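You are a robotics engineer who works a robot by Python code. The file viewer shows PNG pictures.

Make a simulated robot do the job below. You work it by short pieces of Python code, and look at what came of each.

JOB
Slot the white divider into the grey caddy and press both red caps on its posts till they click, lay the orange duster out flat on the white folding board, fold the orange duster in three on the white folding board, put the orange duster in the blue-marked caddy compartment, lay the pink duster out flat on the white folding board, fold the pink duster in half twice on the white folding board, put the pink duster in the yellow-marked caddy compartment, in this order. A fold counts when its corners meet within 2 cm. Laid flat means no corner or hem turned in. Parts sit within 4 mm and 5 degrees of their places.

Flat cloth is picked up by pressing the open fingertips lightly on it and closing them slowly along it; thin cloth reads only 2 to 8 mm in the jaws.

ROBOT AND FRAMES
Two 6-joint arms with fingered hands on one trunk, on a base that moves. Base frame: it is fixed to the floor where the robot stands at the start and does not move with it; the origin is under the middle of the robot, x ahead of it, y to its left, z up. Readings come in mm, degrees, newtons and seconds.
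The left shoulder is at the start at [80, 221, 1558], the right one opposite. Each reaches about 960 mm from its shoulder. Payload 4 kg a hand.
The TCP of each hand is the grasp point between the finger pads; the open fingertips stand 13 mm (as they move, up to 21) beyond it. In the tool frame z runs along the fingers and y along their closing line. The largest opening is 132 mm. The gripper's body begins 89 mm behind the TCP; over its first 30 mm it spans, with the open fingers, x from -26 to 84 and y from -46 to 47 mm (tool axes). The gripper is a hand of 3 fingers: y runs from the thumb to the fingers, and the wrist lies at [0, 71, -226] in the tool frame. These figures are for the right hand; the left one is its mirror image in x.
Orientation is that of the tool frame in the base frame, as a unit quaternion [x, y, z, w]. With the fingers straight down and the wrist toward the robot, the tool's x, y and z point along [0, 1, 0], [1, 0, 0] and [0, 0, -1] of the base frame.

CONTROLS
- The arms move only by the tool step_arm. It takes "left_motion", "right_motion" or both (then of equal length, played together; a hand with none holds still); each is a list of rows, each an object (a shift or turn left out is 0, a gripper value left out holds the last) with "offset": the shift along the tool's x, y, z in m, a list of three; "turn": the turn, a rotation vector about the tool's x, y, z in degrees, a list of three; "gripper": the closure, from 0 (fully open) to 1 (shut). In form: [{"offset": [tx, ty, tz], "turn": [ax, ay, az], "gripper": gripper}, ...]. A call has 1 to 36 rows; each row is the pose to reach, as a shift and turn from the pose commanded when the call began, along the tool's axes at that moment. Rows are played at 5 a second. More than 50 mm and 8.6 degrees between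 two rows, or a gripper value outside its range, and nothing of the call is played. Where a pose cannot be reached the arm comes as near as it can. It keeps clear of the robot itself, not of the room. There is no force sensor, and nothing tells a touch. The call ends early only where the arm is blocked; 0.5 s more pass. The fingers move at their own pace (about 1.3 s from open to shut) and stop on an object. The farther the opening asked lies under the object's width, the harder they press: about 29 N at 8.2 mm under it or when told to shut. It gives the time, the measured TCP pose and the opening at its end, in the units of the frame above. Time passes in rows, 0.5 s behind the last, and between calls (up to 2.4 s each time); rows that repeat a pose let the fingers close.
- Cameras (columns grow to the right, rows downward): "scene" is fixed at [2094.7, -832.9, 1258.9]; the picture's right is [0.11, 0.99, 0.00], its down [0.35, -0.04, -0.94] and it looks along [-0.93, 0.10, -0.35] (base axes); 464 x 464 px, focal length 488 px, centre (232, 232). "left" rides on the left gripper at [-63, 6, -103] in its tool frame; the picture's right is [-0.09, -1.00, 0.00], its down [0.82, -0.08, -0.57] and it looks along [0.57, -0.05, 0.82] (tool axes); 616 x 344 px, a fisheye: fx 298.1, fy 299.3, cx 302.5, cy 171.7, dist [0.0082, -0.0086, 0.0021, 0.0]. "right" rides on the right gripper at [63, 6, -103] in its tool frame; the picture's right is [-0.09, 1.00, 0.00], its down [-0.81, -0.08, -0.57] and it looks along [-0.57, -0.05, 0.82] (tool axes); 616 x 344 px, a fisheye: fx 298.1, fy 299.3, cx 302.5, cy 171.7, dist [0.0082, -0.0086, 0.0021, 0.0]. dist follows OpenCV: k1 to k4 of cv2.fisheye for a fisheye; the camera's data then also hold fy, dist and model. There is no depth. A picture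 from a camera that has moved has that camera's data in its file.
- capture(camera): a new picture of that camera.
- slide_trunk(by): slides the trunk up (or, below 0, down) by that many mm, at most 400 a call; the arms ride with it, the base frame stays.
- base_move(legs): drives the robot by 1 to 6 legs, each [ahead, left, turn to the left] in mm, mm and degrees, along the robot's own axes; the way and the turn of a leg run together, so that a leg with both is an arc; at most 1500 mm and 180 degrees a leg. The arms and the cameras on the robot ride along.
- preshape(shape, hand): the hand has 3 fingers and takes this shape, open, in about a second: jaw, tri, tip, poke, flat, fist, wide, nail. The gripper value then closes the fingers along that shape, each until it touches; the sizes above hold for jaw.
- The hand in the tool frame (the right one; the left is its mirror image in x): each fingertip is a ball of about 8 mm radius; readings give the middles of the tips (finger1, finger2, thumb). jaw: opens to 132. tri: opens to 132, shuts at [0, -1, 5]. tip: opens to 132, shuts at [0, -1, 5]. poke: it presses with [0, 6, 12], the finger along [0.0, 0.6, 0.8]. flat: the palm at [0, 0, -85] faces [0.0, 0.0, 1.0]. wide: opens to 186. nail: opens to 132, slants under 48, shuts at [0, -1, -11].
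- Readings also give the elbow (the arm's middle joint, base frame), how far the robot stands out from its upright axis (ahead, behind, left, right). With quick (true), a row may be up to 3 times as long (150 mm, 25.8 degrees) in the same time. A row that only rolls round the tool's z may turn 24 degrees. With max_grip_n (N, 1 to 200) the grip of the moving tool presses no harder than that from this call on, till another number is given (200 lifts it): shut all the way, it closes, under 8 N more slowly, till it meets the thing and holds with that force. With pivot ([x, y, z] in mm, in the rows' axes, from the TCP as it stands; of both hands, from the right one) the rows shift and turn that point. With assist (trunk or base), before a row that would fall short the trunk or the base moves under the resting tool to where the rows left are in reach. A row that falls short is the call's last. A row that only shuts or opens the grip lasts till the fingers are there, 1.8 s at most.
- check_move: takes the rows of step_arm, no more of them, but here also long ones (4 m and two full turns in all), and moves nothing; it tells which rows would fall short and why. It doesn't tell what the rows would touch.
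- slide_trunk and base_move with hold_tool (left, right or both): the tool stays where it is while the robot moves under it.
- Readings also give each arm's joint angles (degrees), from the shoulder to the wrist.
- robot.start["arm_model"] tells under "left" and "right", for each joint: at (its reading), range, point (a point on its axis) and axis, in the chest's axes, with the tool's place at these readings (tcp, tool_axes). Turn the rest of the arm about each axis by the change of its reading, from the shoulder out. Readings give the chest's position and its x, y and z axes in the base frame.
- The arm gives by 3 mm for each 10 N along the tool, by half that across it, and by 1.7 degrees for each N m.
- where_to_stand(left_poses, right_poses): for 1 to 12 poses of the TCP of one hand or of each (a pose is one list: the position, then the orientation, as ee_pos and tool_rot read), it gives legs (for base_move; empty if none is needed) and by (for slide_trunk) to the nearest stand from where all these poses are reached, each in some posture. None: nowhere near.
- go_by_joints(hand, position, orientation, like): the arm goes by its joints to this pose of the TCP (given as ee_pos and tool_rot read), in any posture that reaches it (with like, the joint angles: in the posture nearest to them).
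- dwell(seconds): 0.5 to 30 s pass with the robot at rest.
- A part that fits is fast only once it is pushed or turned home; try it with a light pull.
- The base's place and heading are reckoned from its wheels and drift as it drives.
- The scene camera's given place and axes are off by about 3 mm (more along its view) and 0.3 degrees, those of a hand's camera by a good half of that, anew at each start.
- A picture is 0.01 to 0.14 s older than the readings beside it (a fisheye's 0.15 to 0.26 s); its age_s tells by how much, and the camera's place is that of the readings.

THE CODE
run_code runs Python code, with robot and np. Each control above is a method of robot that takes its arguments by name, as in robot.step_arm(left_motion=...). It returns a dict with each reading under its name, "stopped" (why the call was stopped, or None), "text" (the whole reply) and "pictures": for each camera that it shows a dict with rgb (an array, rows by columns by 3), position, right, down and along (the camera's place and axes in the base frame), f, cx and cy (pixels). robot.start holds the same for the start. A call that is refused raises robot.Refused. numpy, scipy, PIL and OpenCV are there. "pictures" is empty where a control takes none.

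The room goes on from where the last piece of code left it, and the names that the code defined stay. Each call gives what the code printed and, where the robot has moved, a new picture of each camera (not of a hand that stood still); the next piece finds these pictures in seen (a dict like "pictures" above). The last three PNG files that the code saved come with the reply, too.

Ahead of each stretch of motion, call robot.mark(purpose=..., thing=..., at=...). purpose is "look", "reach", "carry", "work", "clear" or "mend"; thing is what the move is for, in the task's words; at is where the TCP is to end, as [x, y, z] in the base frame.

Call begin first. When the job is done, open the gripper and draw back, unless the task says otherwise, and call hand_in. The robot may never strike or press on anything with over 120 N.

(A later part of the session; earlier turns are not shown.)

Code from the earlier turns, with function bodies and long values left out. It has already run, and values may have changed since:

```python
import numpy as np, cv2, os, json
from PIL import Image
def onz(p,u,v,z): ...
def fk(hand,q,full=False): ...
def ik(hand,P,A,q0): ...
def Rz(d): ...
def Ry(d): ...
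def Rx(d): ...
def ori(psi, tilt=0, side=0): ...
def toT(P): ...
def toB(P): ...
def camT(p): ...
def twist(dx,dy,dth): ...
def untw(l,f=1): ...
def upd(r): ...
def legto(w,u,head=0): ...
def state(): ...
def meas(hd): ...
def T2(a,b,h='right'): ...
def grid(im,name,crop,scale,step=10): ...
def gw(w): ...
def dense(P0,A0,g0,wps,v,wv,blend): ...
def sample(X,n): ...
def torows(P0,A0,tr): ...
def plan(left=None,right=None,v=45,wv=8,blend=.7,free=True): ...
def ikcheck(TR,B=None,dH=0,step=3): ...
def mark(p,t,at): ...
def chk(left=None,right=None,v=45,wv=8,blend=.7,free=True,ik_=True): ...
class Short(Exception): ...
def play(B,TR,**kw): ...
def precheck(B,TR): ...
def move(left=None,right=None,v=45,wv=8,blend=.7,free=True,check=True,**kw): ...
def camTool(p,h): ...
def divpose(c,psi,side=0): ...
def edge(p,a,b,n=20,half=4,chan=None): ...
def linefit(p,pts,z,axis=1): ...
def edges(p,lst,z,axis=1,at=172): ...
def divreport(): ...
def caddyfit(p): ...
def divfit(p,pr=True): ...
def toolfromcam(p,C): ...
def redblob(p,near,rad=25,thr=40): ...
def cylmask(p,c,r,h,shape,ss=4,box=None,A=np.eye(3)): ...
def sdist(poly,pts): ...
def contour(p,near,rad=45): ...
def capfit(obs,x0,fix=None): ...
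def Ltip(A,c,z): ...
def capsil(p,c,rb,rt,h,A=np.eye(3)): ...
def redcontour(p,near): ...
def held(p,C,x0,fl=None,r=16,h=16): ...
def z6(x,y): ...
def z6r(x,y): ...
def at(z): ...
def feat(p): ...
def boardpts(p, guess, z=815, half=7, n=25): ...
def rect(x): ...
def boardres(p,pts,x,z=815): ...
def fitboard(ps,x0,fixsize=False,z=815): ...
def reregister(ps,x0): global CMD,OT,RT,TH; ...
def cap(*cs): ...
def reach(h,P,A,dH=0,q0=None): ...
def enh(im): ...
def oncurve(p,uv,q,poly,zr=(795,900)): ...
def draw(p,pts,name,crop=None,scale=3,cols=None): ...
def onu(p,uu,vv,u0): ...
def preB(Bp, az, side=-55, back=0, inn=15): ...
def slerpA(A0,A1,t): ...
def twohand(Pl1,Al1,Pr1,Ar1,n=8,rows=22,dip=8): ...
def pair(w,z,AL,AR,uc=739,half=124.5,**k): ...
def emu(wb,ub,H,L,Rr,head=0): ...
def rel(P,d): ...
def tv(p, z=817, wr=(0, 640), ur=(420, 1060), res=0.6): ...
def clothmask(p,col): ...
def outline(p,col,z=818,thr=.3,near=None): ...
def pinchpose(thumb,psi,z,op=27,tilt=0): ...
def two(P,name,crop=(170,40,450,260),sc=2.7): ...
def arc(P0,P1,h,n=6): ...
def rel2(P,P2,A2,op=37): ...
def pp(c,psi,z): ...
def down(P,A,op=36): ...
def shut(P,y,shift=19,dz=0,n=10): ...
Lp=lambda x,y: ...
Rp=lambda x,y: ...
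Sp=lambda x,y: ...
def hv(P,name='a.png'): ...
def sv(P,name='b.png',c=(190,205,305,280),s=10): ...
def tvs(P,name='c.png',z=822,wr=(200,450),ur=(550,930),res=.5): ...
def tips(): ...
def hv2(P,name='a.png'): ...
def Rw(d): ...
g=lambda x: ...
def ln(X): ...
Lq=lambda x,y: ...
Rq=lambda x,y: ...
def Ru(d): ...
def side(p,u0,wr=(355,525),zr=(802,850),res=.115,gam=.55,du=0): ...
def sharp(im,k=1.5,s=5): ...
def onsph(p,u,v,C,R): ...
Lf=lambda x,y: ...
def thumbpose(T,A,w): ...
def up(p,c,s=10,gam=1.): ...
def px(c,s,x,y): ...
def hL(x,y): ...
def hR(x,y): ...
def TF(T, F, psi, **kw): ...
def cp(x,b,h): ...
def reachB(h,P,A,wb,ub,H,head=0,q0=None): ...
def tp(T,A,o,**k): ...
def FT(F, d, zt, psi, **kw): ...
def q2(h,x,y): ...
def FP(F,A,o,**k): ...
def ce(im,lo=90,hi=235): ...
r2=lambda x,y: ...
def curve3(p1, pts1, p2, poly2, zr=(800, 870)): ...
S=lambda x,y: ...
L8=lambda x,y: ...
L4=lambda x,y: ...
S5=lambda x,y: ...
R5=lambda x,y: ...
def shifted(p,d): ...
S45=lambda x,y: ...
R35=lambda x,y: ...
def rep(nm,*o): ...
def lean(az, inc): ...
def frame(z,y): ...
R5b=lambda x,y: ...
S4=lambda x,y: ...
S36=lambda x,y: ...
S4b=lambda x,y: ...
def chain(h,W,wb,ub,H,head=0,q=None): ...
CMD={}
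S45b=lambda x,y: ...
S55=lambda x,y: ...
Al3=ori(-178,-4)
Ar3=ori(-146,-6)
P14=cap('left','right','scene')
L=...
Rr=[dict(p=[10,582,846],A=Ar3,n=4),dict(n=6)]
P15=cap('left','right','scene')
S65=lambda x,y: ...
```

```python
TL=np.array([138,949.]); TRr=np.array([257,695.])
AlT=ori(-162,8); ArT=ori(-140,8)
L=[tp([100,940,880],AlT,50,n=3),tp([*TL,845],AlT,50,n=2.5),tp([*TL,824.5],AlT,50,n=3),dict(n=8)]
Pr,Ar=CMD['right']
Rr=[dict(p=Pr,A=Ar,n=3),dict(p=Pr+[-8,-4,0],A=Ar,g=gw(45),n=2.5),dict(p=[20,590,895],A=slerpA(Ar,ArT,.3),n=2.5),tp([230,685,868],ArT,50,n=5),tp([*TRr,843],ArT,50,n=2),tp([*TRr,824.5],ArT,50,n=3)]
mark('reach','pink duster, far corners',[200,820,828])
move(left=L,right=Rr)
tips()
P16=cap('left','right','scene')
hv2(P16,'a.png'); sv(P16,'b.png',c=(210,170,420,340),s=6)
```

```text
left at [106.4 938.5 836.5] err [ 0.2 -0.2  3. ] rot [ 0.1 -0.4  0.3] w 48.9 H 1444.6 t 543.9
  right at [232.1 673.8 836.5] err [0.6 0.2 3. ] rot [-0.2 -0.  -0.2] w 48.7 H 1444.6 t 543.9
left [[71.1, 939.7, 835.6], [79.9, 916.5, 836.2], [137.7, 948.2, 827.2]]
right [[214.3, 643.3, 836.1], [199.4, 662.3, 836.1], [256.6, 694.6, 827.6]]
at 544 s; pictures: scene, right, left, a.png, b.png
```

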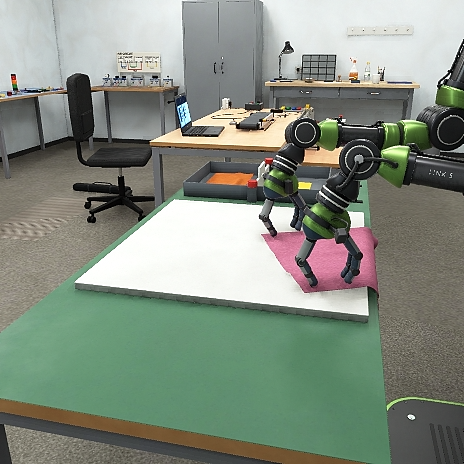

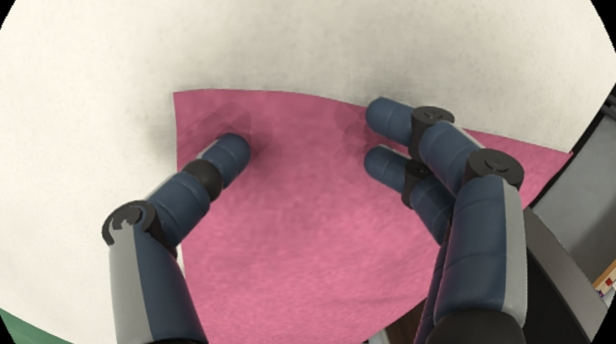

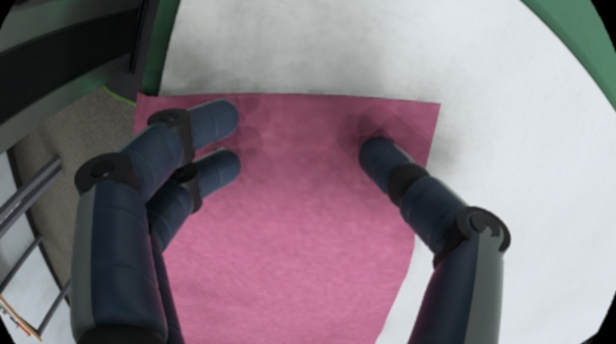

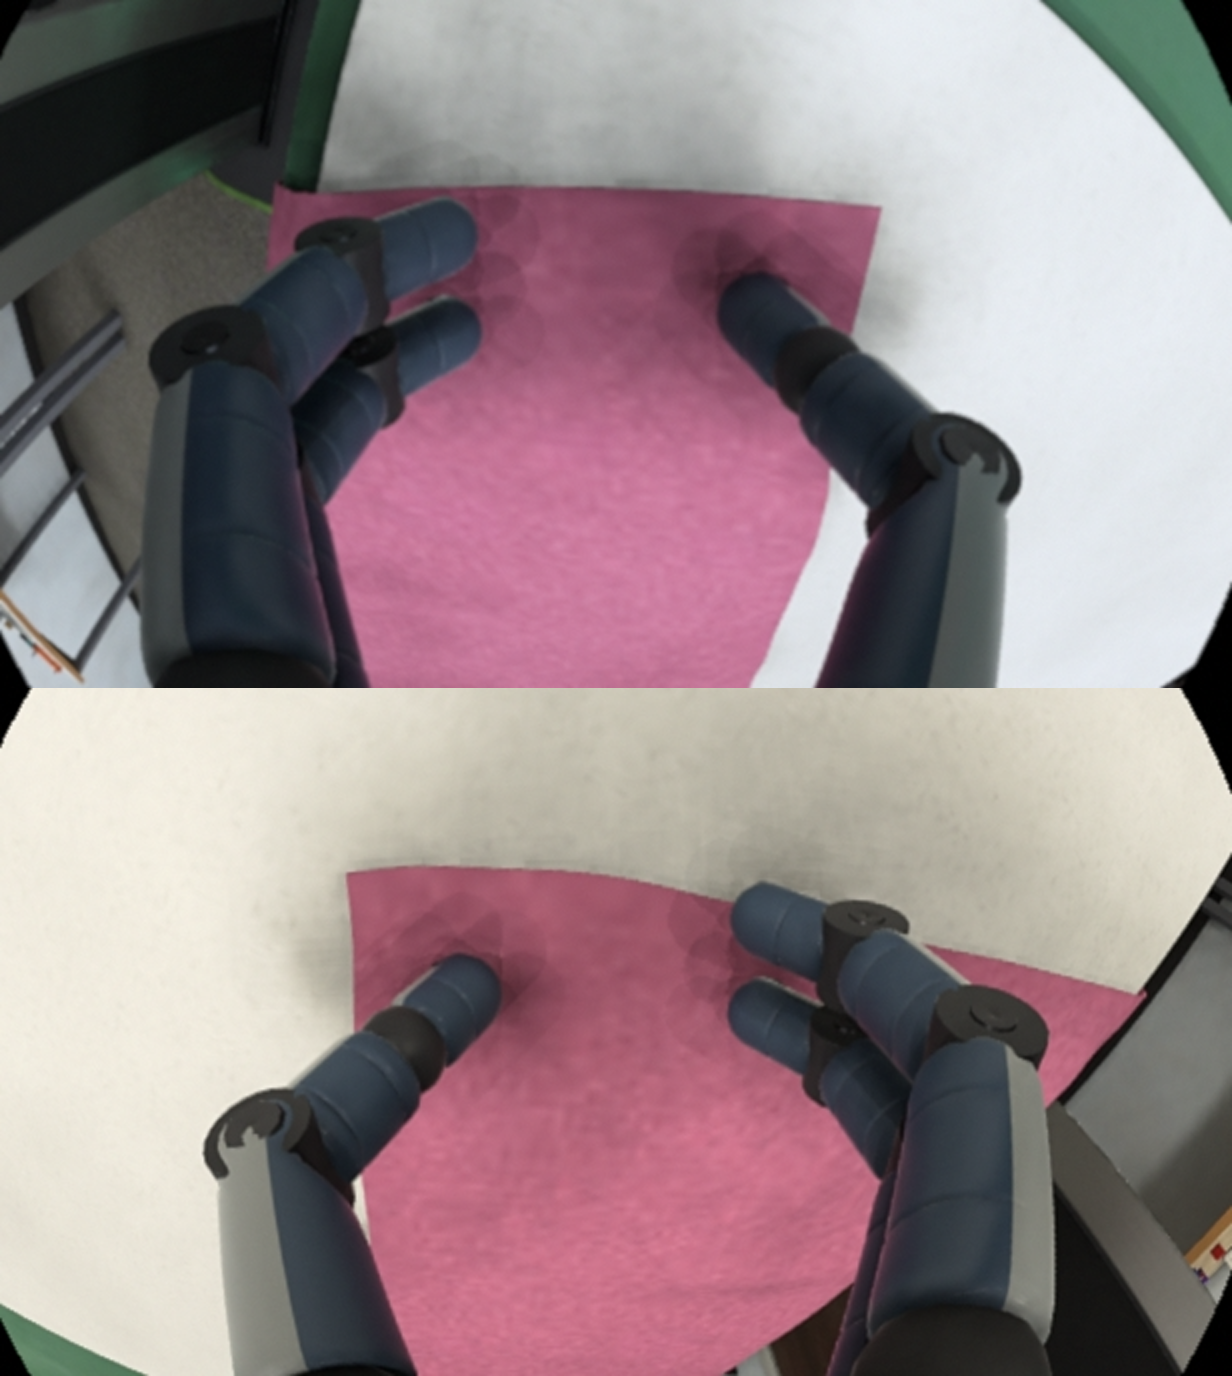

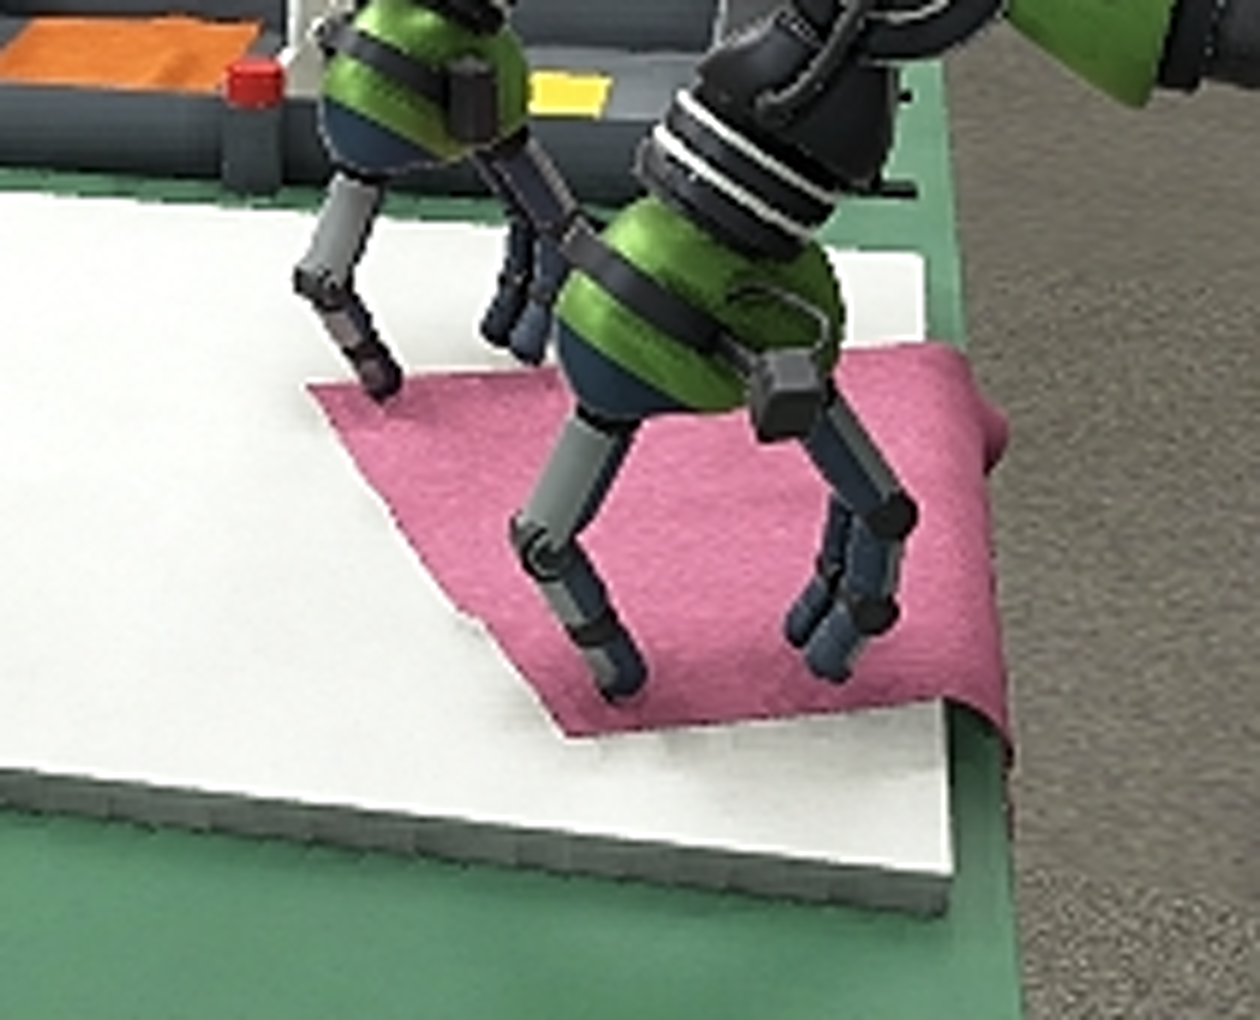

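```python
M0=(TL+TRr)/2; d0=np.linalg.norm(TL-TRr); a0=np.degrees(np.arctan2(-(TL-TRr)[0],(TL-TRr)[1])); M1=np.array([352,735.])
print(M0,d0,a0)
def pullwp(t):
    a=np.radians(a0*(1-t)); e=np.array([-np.sin(a),np.cos(a)]); M=M0+(M1-M0)*t; d=d0+4*min(1,2*t)
    return tp([*(M+e*d/2),824.7],ori(-162-18*t,8),50,n=2.2), tp([*(M-e*d/2),824.7],ori(-140-16*t,8),50,n=2.2)
W=[pullwp(t) for t in np.arange(1,6)/10]
mark('work','slide the pink duster flat onto the board',[320,735,833])
move(left=[w[0] for w in W],right=[w[1] for w in W],free=False)
tips()
P17=cap('left','right','scene')
hv2(P17,'a.png'); sv(P17,'b.png',c=(200,170,410,340),s=6)
```

```text
[197.5 822. ] 280.49420671379295 25.103275160786815
  left at [212.  912.4 835.7] err [1.1 0.2 2. ] rot [ 0.1 -0.4  0.2] w 49.3 H 1444.5 t 547.1
  right at [277.6 623.3 835.7] err [0.2 1.3 2. ] rot [-0.  -0.1  0.1] w 49.4 H 1444.5 t 547.1
left [[177.4, 919.2, 834.9], [182.3, 894.9, 835.5], [244.4, 917.0, 826.4]]
right [[255.9, 595.5, 835.2], [243.7, 616.3, 835.2], [305.2, 641.3, 826.9]]
at 547 s; pictures: scene, right, left, a.png, b.png
```

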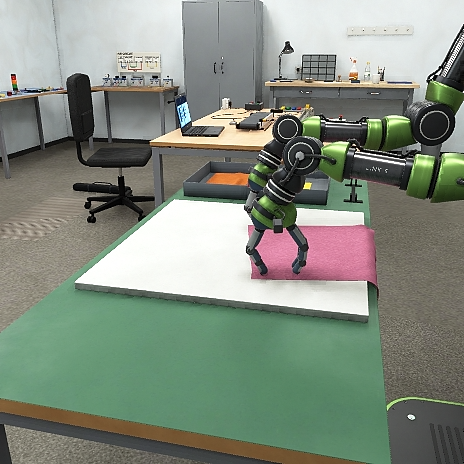

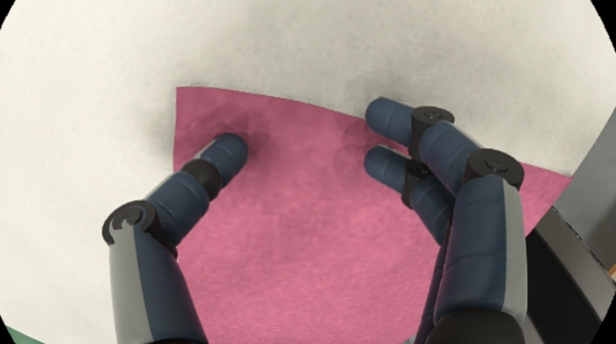

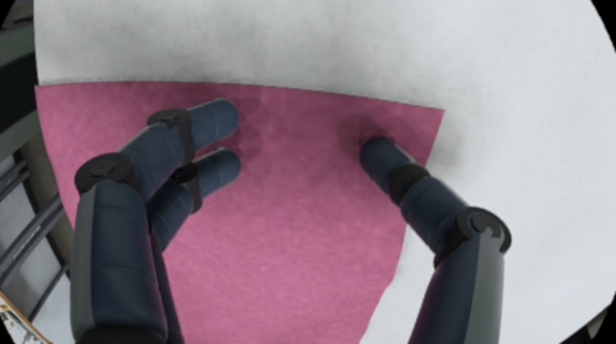

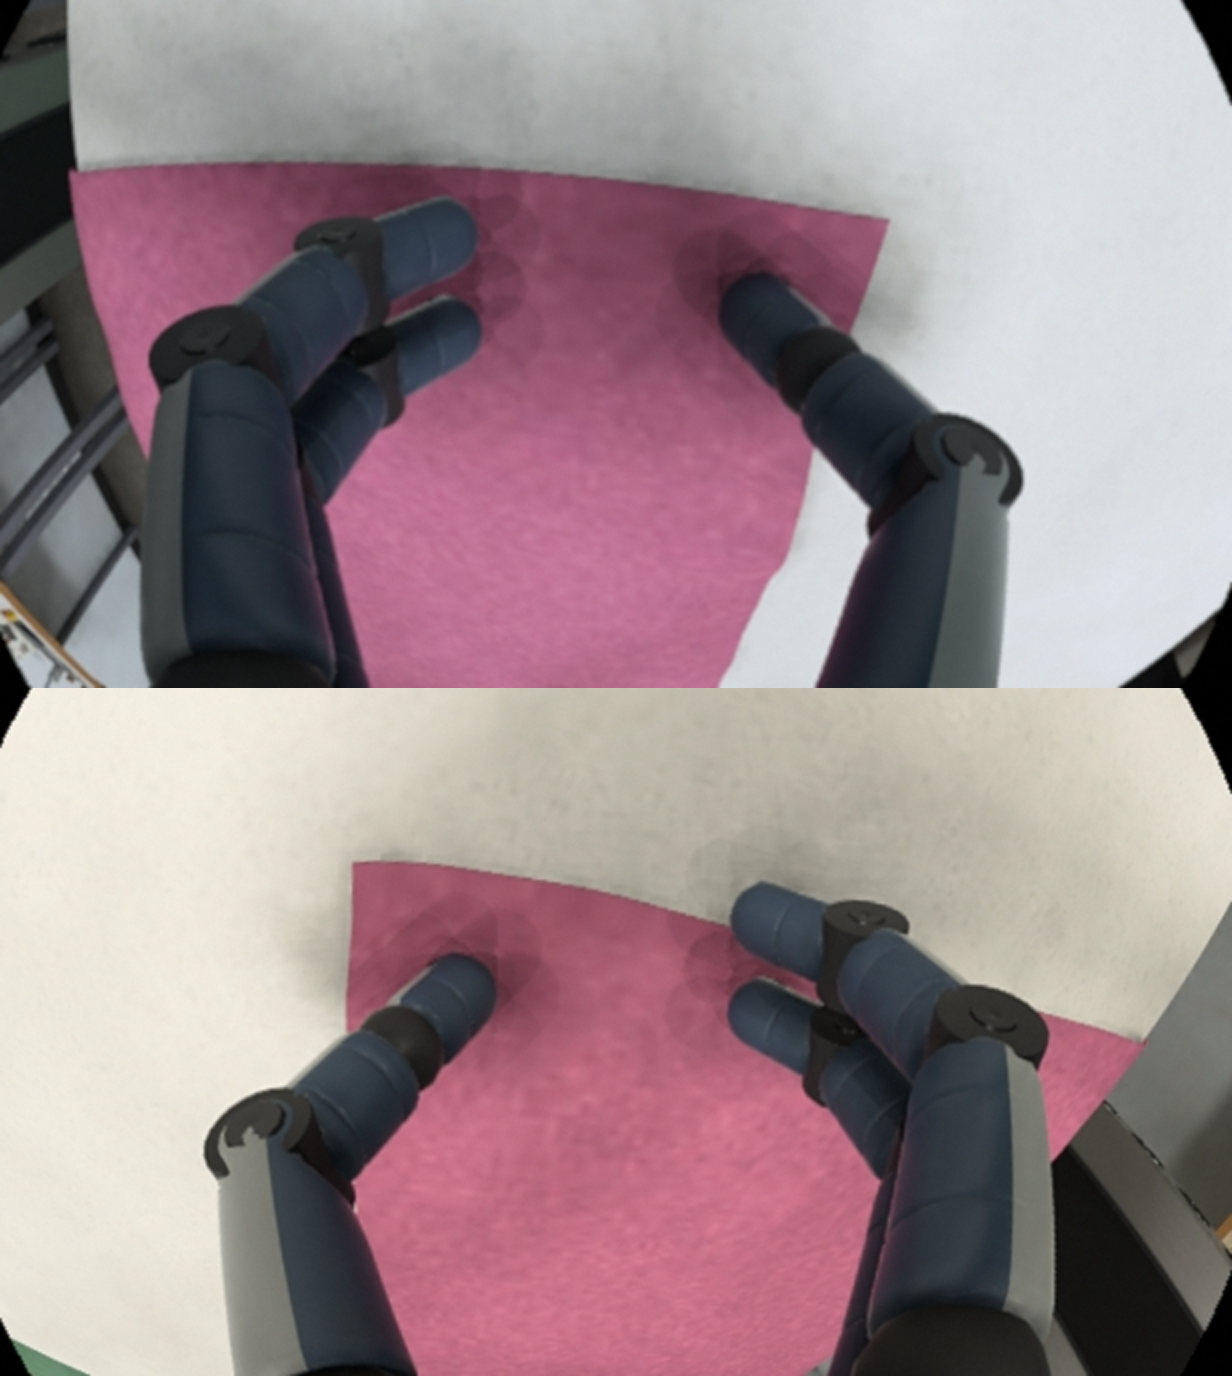

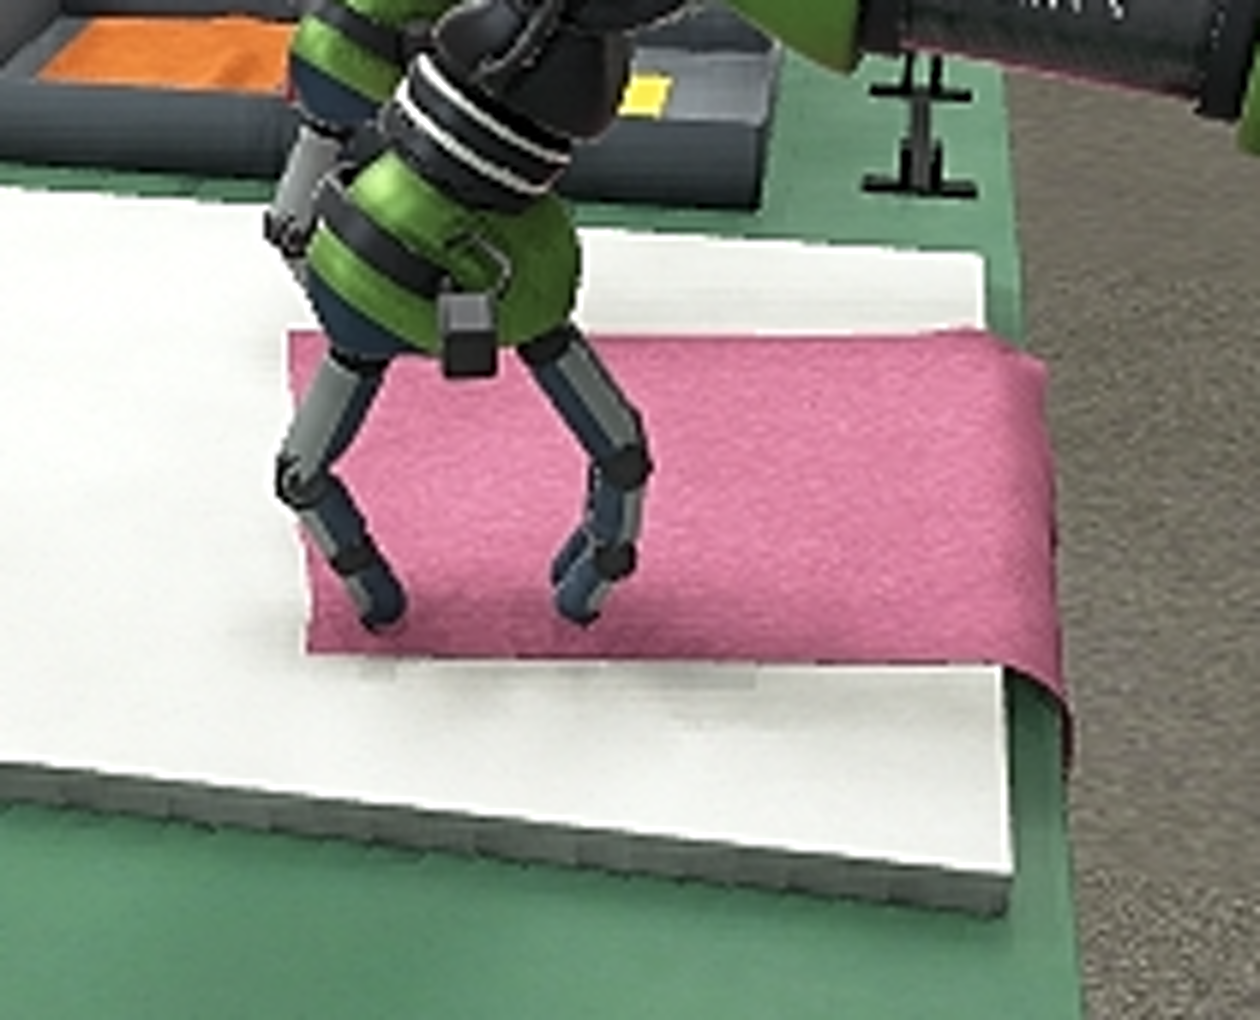

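```python
W=[pullwp(t) for t in np.arange(6,11)/10]
move(left=[w[0] for w in W],right=[w[1] for w in W],free=False)
tips()
P18=cap('left','right','scene')
hv2(P18,'a.png'); sv(P18,'b.png',c=(180,170,390,340),s=6)
Image.fromarray(np.hstack([tv(P18[h],z=817,wr=(-20,420),ur=(510,960),res=.9) for h in('left','right','scene')])).save('c.png')
```

```text
left at [318.9 877.1 835.5] err [ 0.3 -0.2  1.8] rot [ 0.  -0.4  0.4] w 49.3 H 1444.1 t 550.3
  right at [320.9 580.8 835. ] err [-0.6  1.6  1.3] rot [ 0.1 -0.1  0. ] w 49.3 H 1444.1 t 550.3
left [[285.8, 889.2, 834.7], [286.9, 864.4, 835.2], [351.7, 876.7, 826.2]]
right [[295.5, 556.4, 834.4], [286.3, 578.7, 834.5], [350.8, 594.8, 826.2]]
at 550 s; pictures: scene, right, left, a.png, b.png, c.png
```

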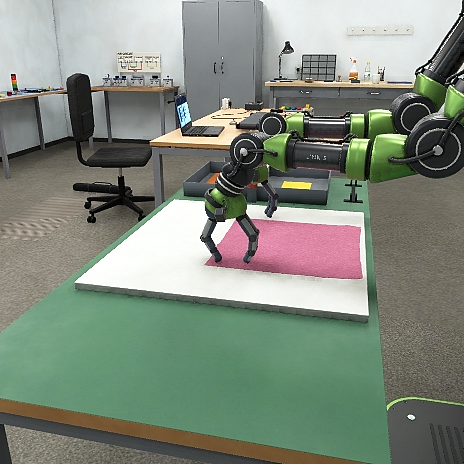

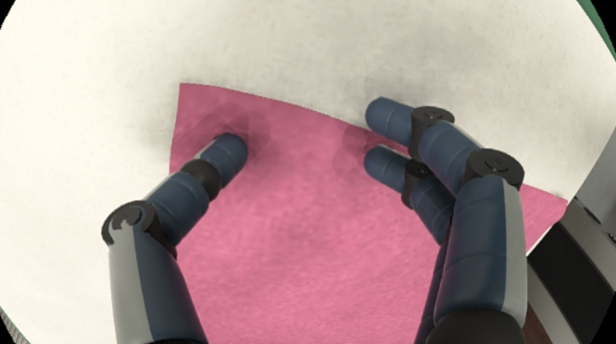

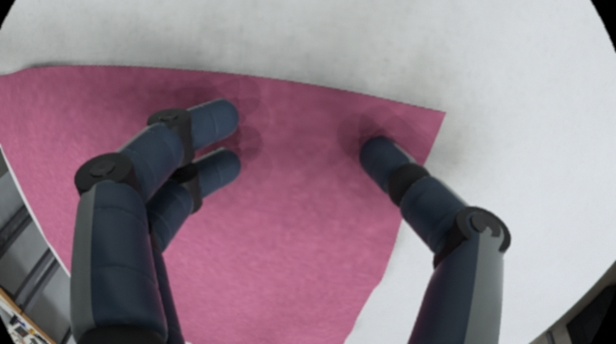

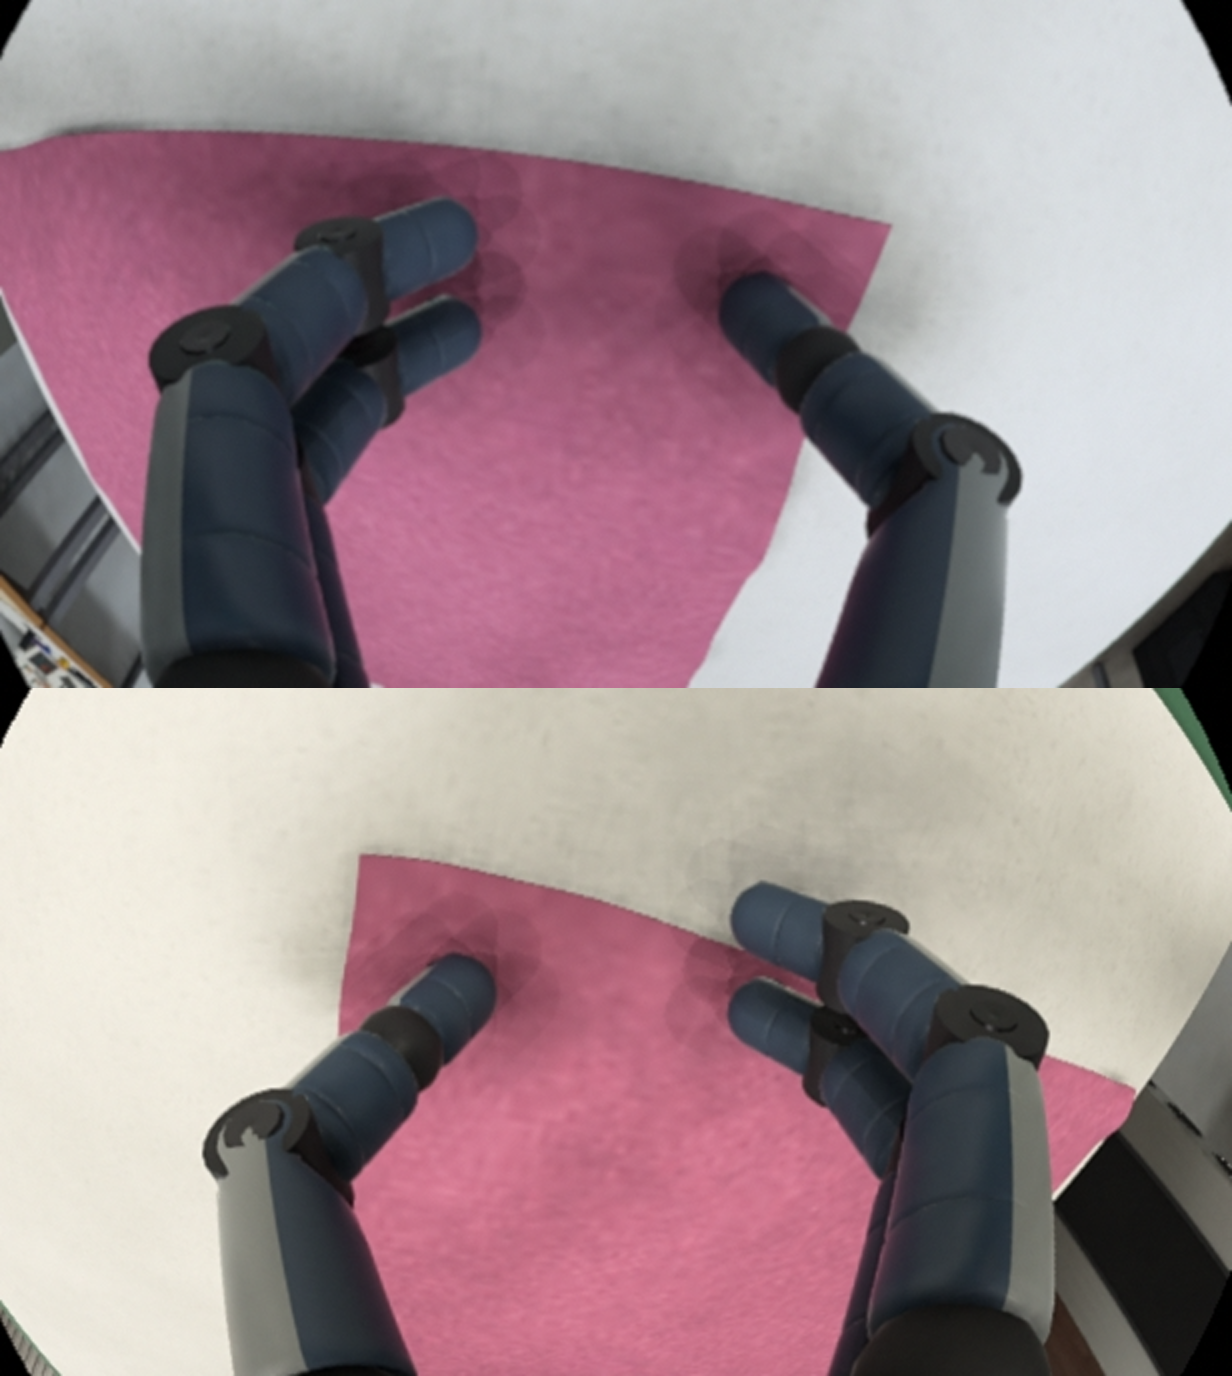

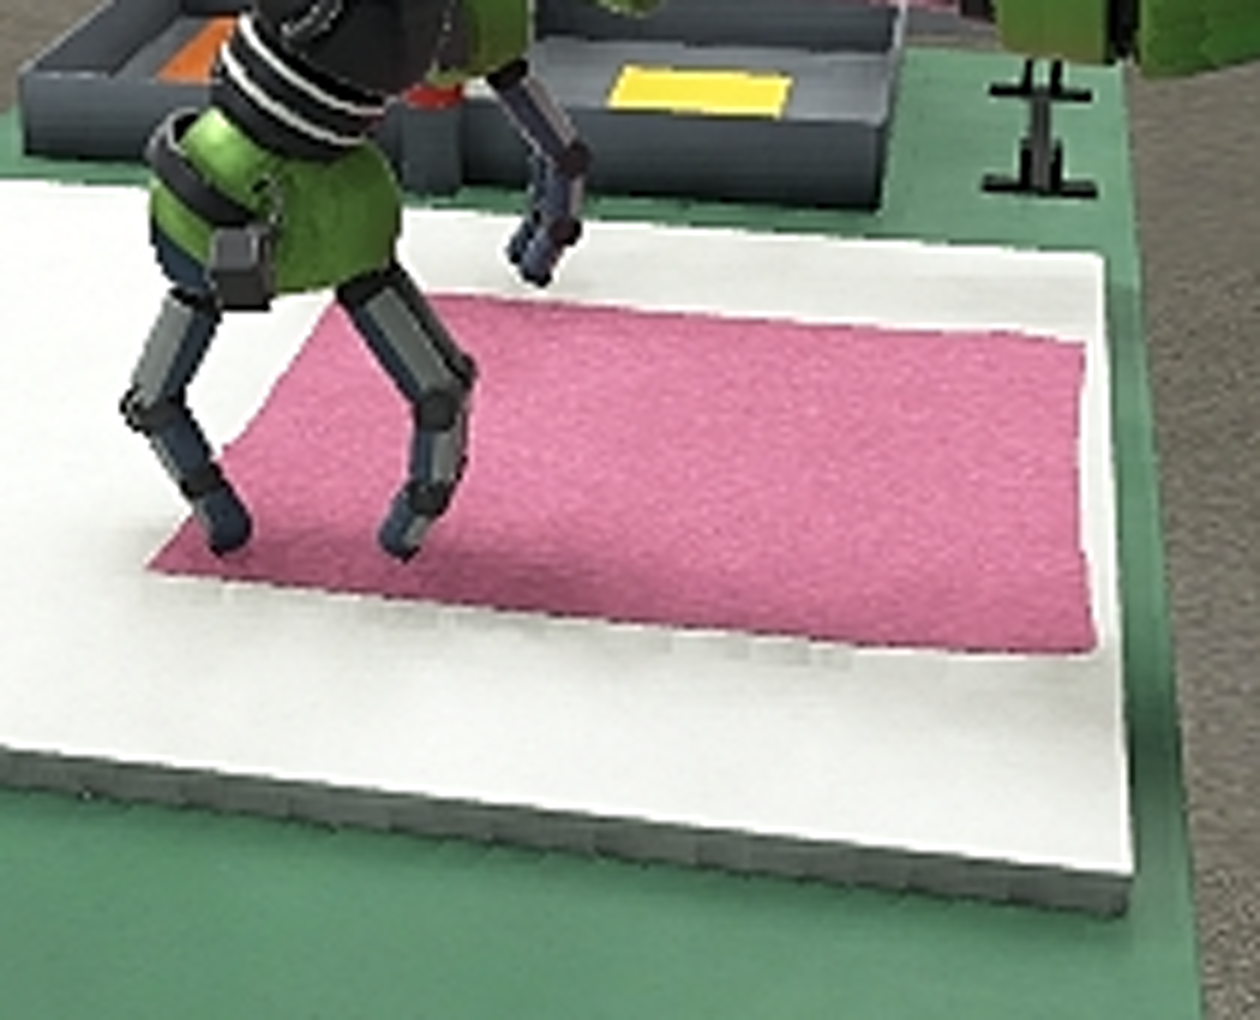

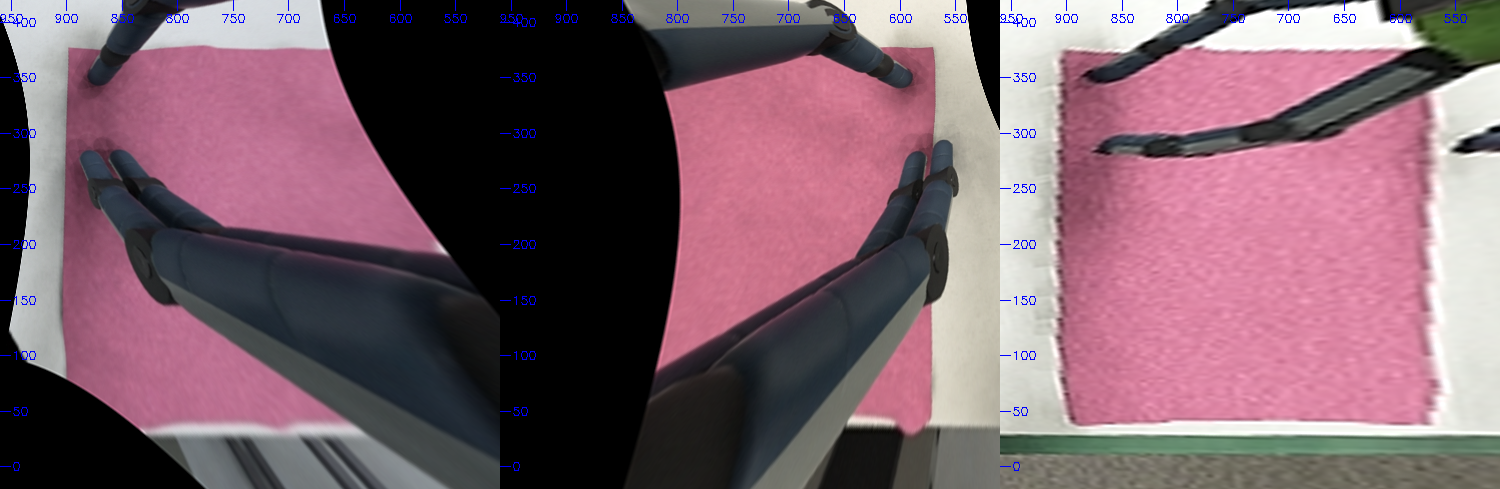

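```python
AlN=ori(-180,8); ArN=ori(-156,8)
L=[tp([350,877,850],AlN,50,n=2),tp([290,877,915],AlN,50,n=3),tp([150,875,915],AlN,50,n=4.5)]
Rr=[tp([350,594,850],ArN,50,n=2),tp([290,594,915],ArN,50,n=3),tp([150,597,915],ArN,50,n=4.5)]
mark('clear','pink duster laid flat',[118,735,922])
move(left=L,right=Rr,free=False)
P19=cap('left','right','scene')
hv2(P19,'a.png'); sv(P19,'b.png',c=(180,170,390,340),s=6)
Image.fromarray(np.hstack([tv(P19[h],z=817,wr=(-20,420),ur=(510,960),res=.9) for h in('left','right','scene')])).save('c.png')
```

```text
left at [114.7 874.3 925.5] err [-1.9 -0.7  1.5] rot [ 0.  -0.   0.2] w 49.8 H 1444.1 t 553.8
  right at [118.5 585.  924.6] err [-1.   1.6  0.6] rot [-0.2  0.4  0. ] w 50.0 H 1444.1 t 553.8
at 554 s; pictures: scene, right, left, a.png, b.png, c.png
```

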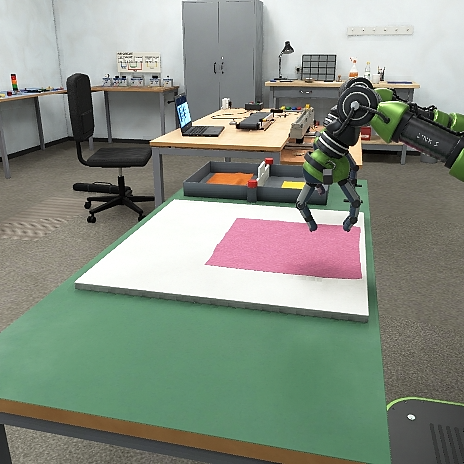

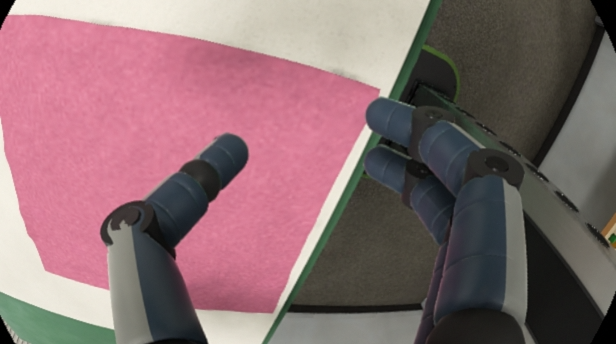

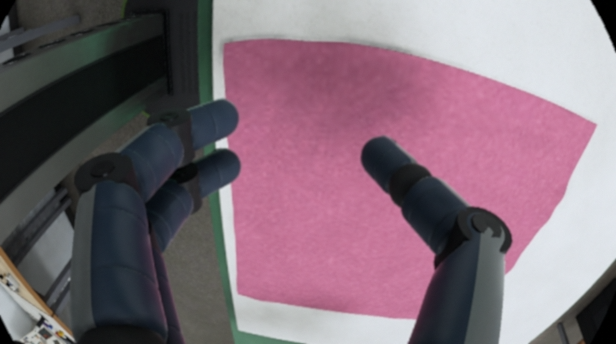

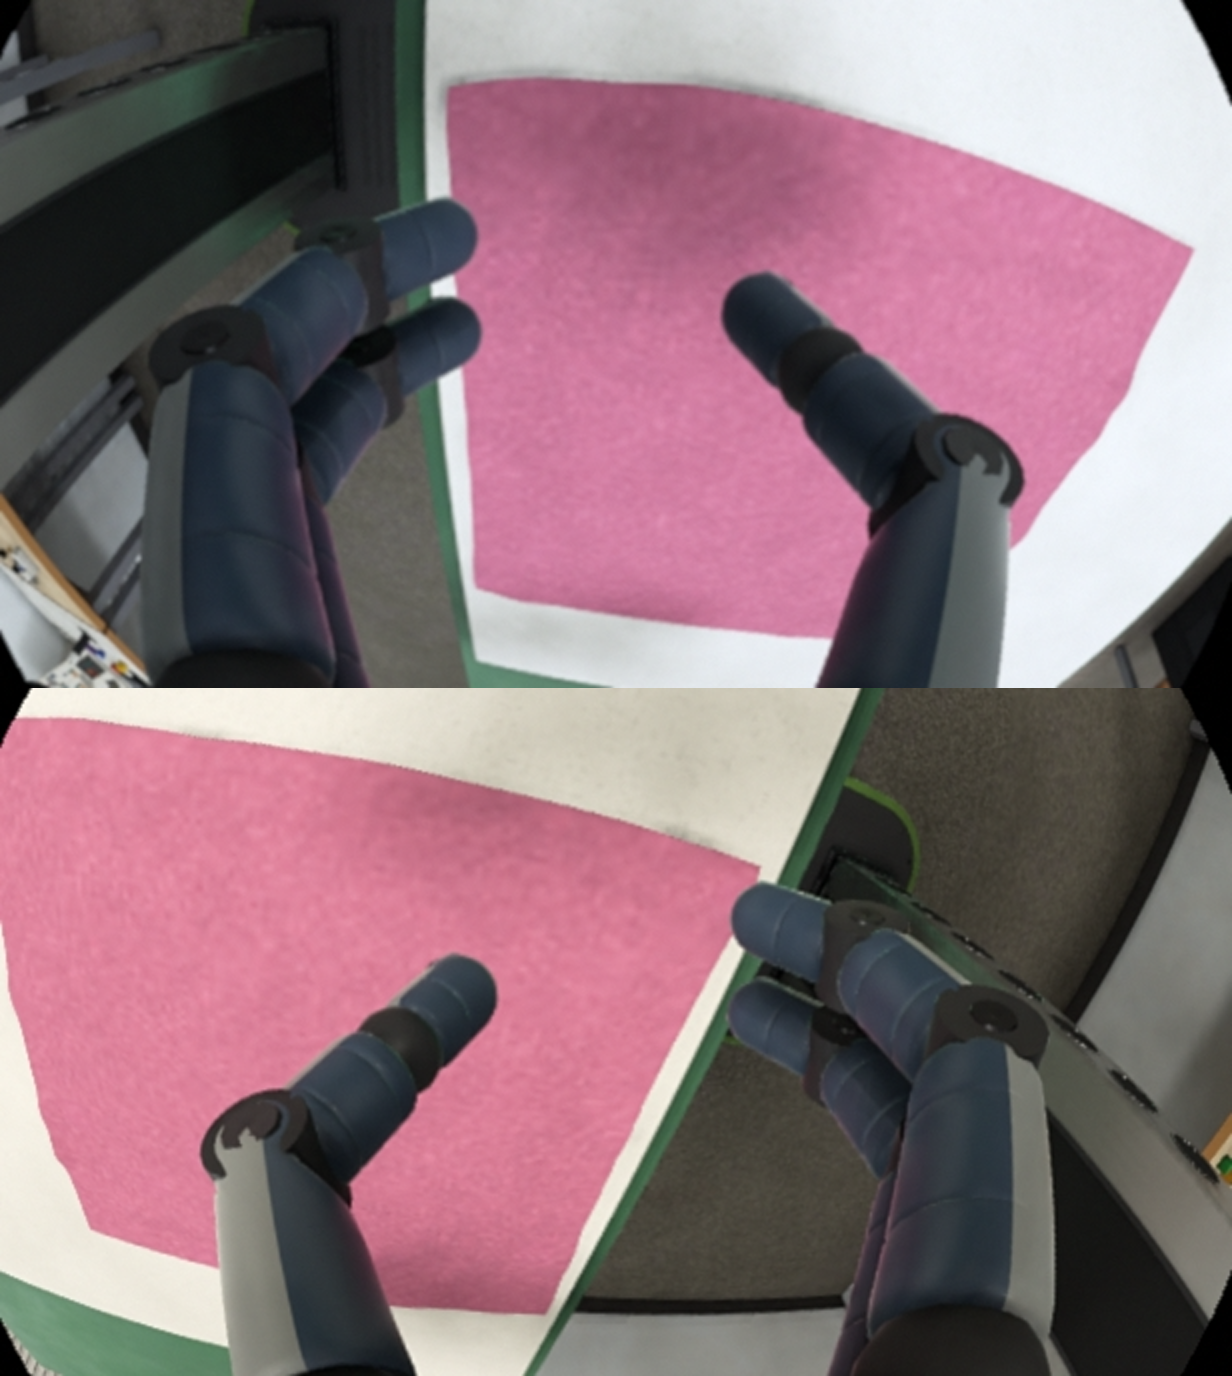

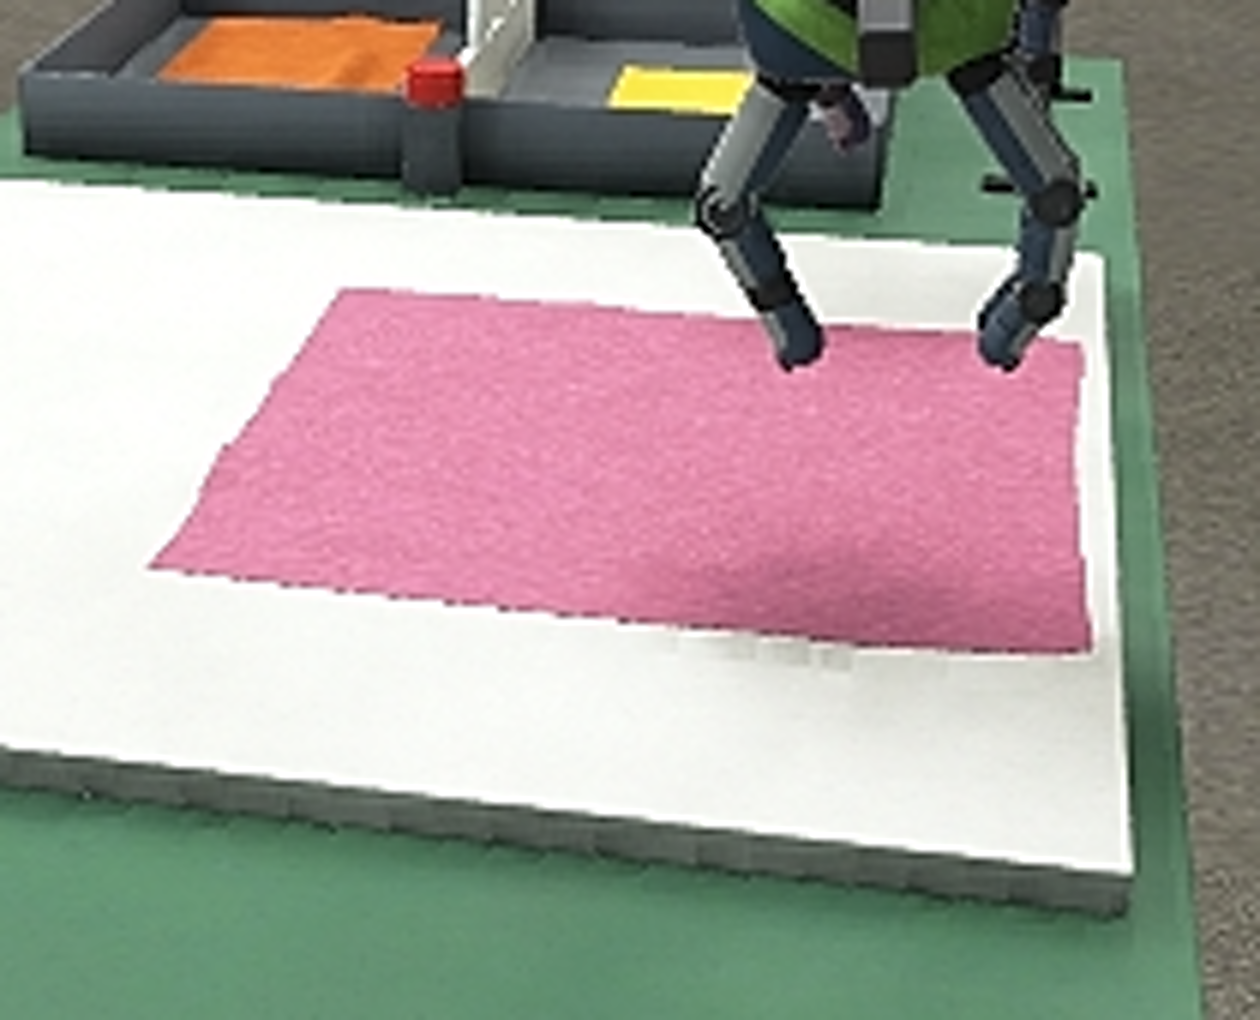

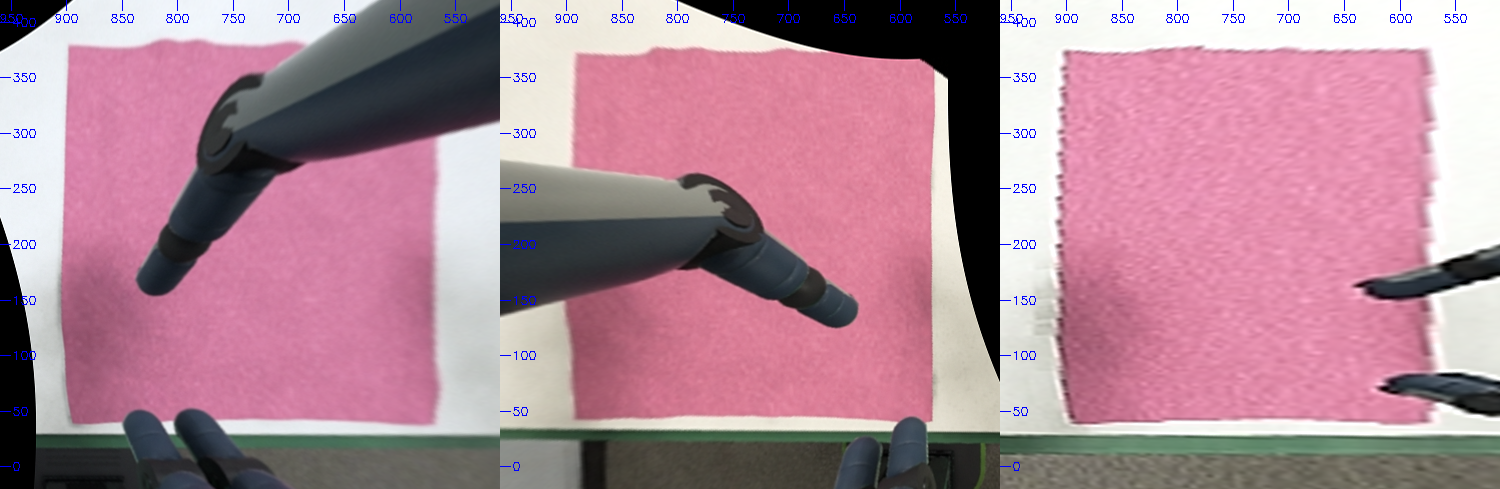

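```python
L=[tp([88,872,860],AlN,50,n=3),tp([80,872,840],AlN,50,n=1.5),tp([80,872,824.5],AlN,50,n=2.5),dict(n=1)]
Rr=[tp([90,596,860],ArN,50,n=3),tp([82,596,840],ArN,50,n=1.5),tp([82,596,824.5],ArN,50,n=2.5),dict(n=1)]
mark('reach','pink duster, near corners',[48,735,833])
move(left=L,right=Rr)
tips()
mark('work','slide the pink duster to the edge',[9,735,833])
move(left=[tp([41,873,824.5],AlN,50,n=5)],right=[tp([43,595,824.5],ArN,50,n=5)],free=False)
tips()
P20=cap('left','right','scene')
hv2(P20,'a.png'); sv(P20,'b.png',c=(300,200,400,300),s=10)
```

```text
left at [ 47.5 873.1 835.4] err [0.9 1.1 1.9] rot [-0.1 -0.8  0. ] w 49.1 H 1444.8 t 556.0
  right at [ 53.1 582.6 835. ] err [1.6 0.1 1.5] rot [-0.1 -0.4 -0.1] w 49.3 H 1444.8 t 556.0
left [[14.4, 885.4, 834.4], [15.4, 860.6, 835.0], [80.6, 873.3, 826.8]]
right [[27.6, 558.1, 834.4], [18.5, 580.4, 834.3], [82.5, 596.0, 826.4]]
  left at [ 10.  872.3 835.7] err [ 2.3 -0.7  2.2] rot [-0.1 -0.6 -0.1] w 49.7 H 1444.6 t 557.9
  right at [ 13.9 582.6 836.3] err [1.3 1.2 2.8] rot [ 0.2 -0.5 -0.2] w 49.2 H 1444.6 t 557.9
left [[-23.1, 884.7, 834.7], [-22.2, 859.9, 835.3], [43.0, 872.4, 827.0]]
right [[-11.7, 558.2, 835.5], [-20.7, 580.6, 835.5], [43.7, 596.1, 828.3]]
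at 558 s; pictures: scene, right, left, a.png, b.png
```

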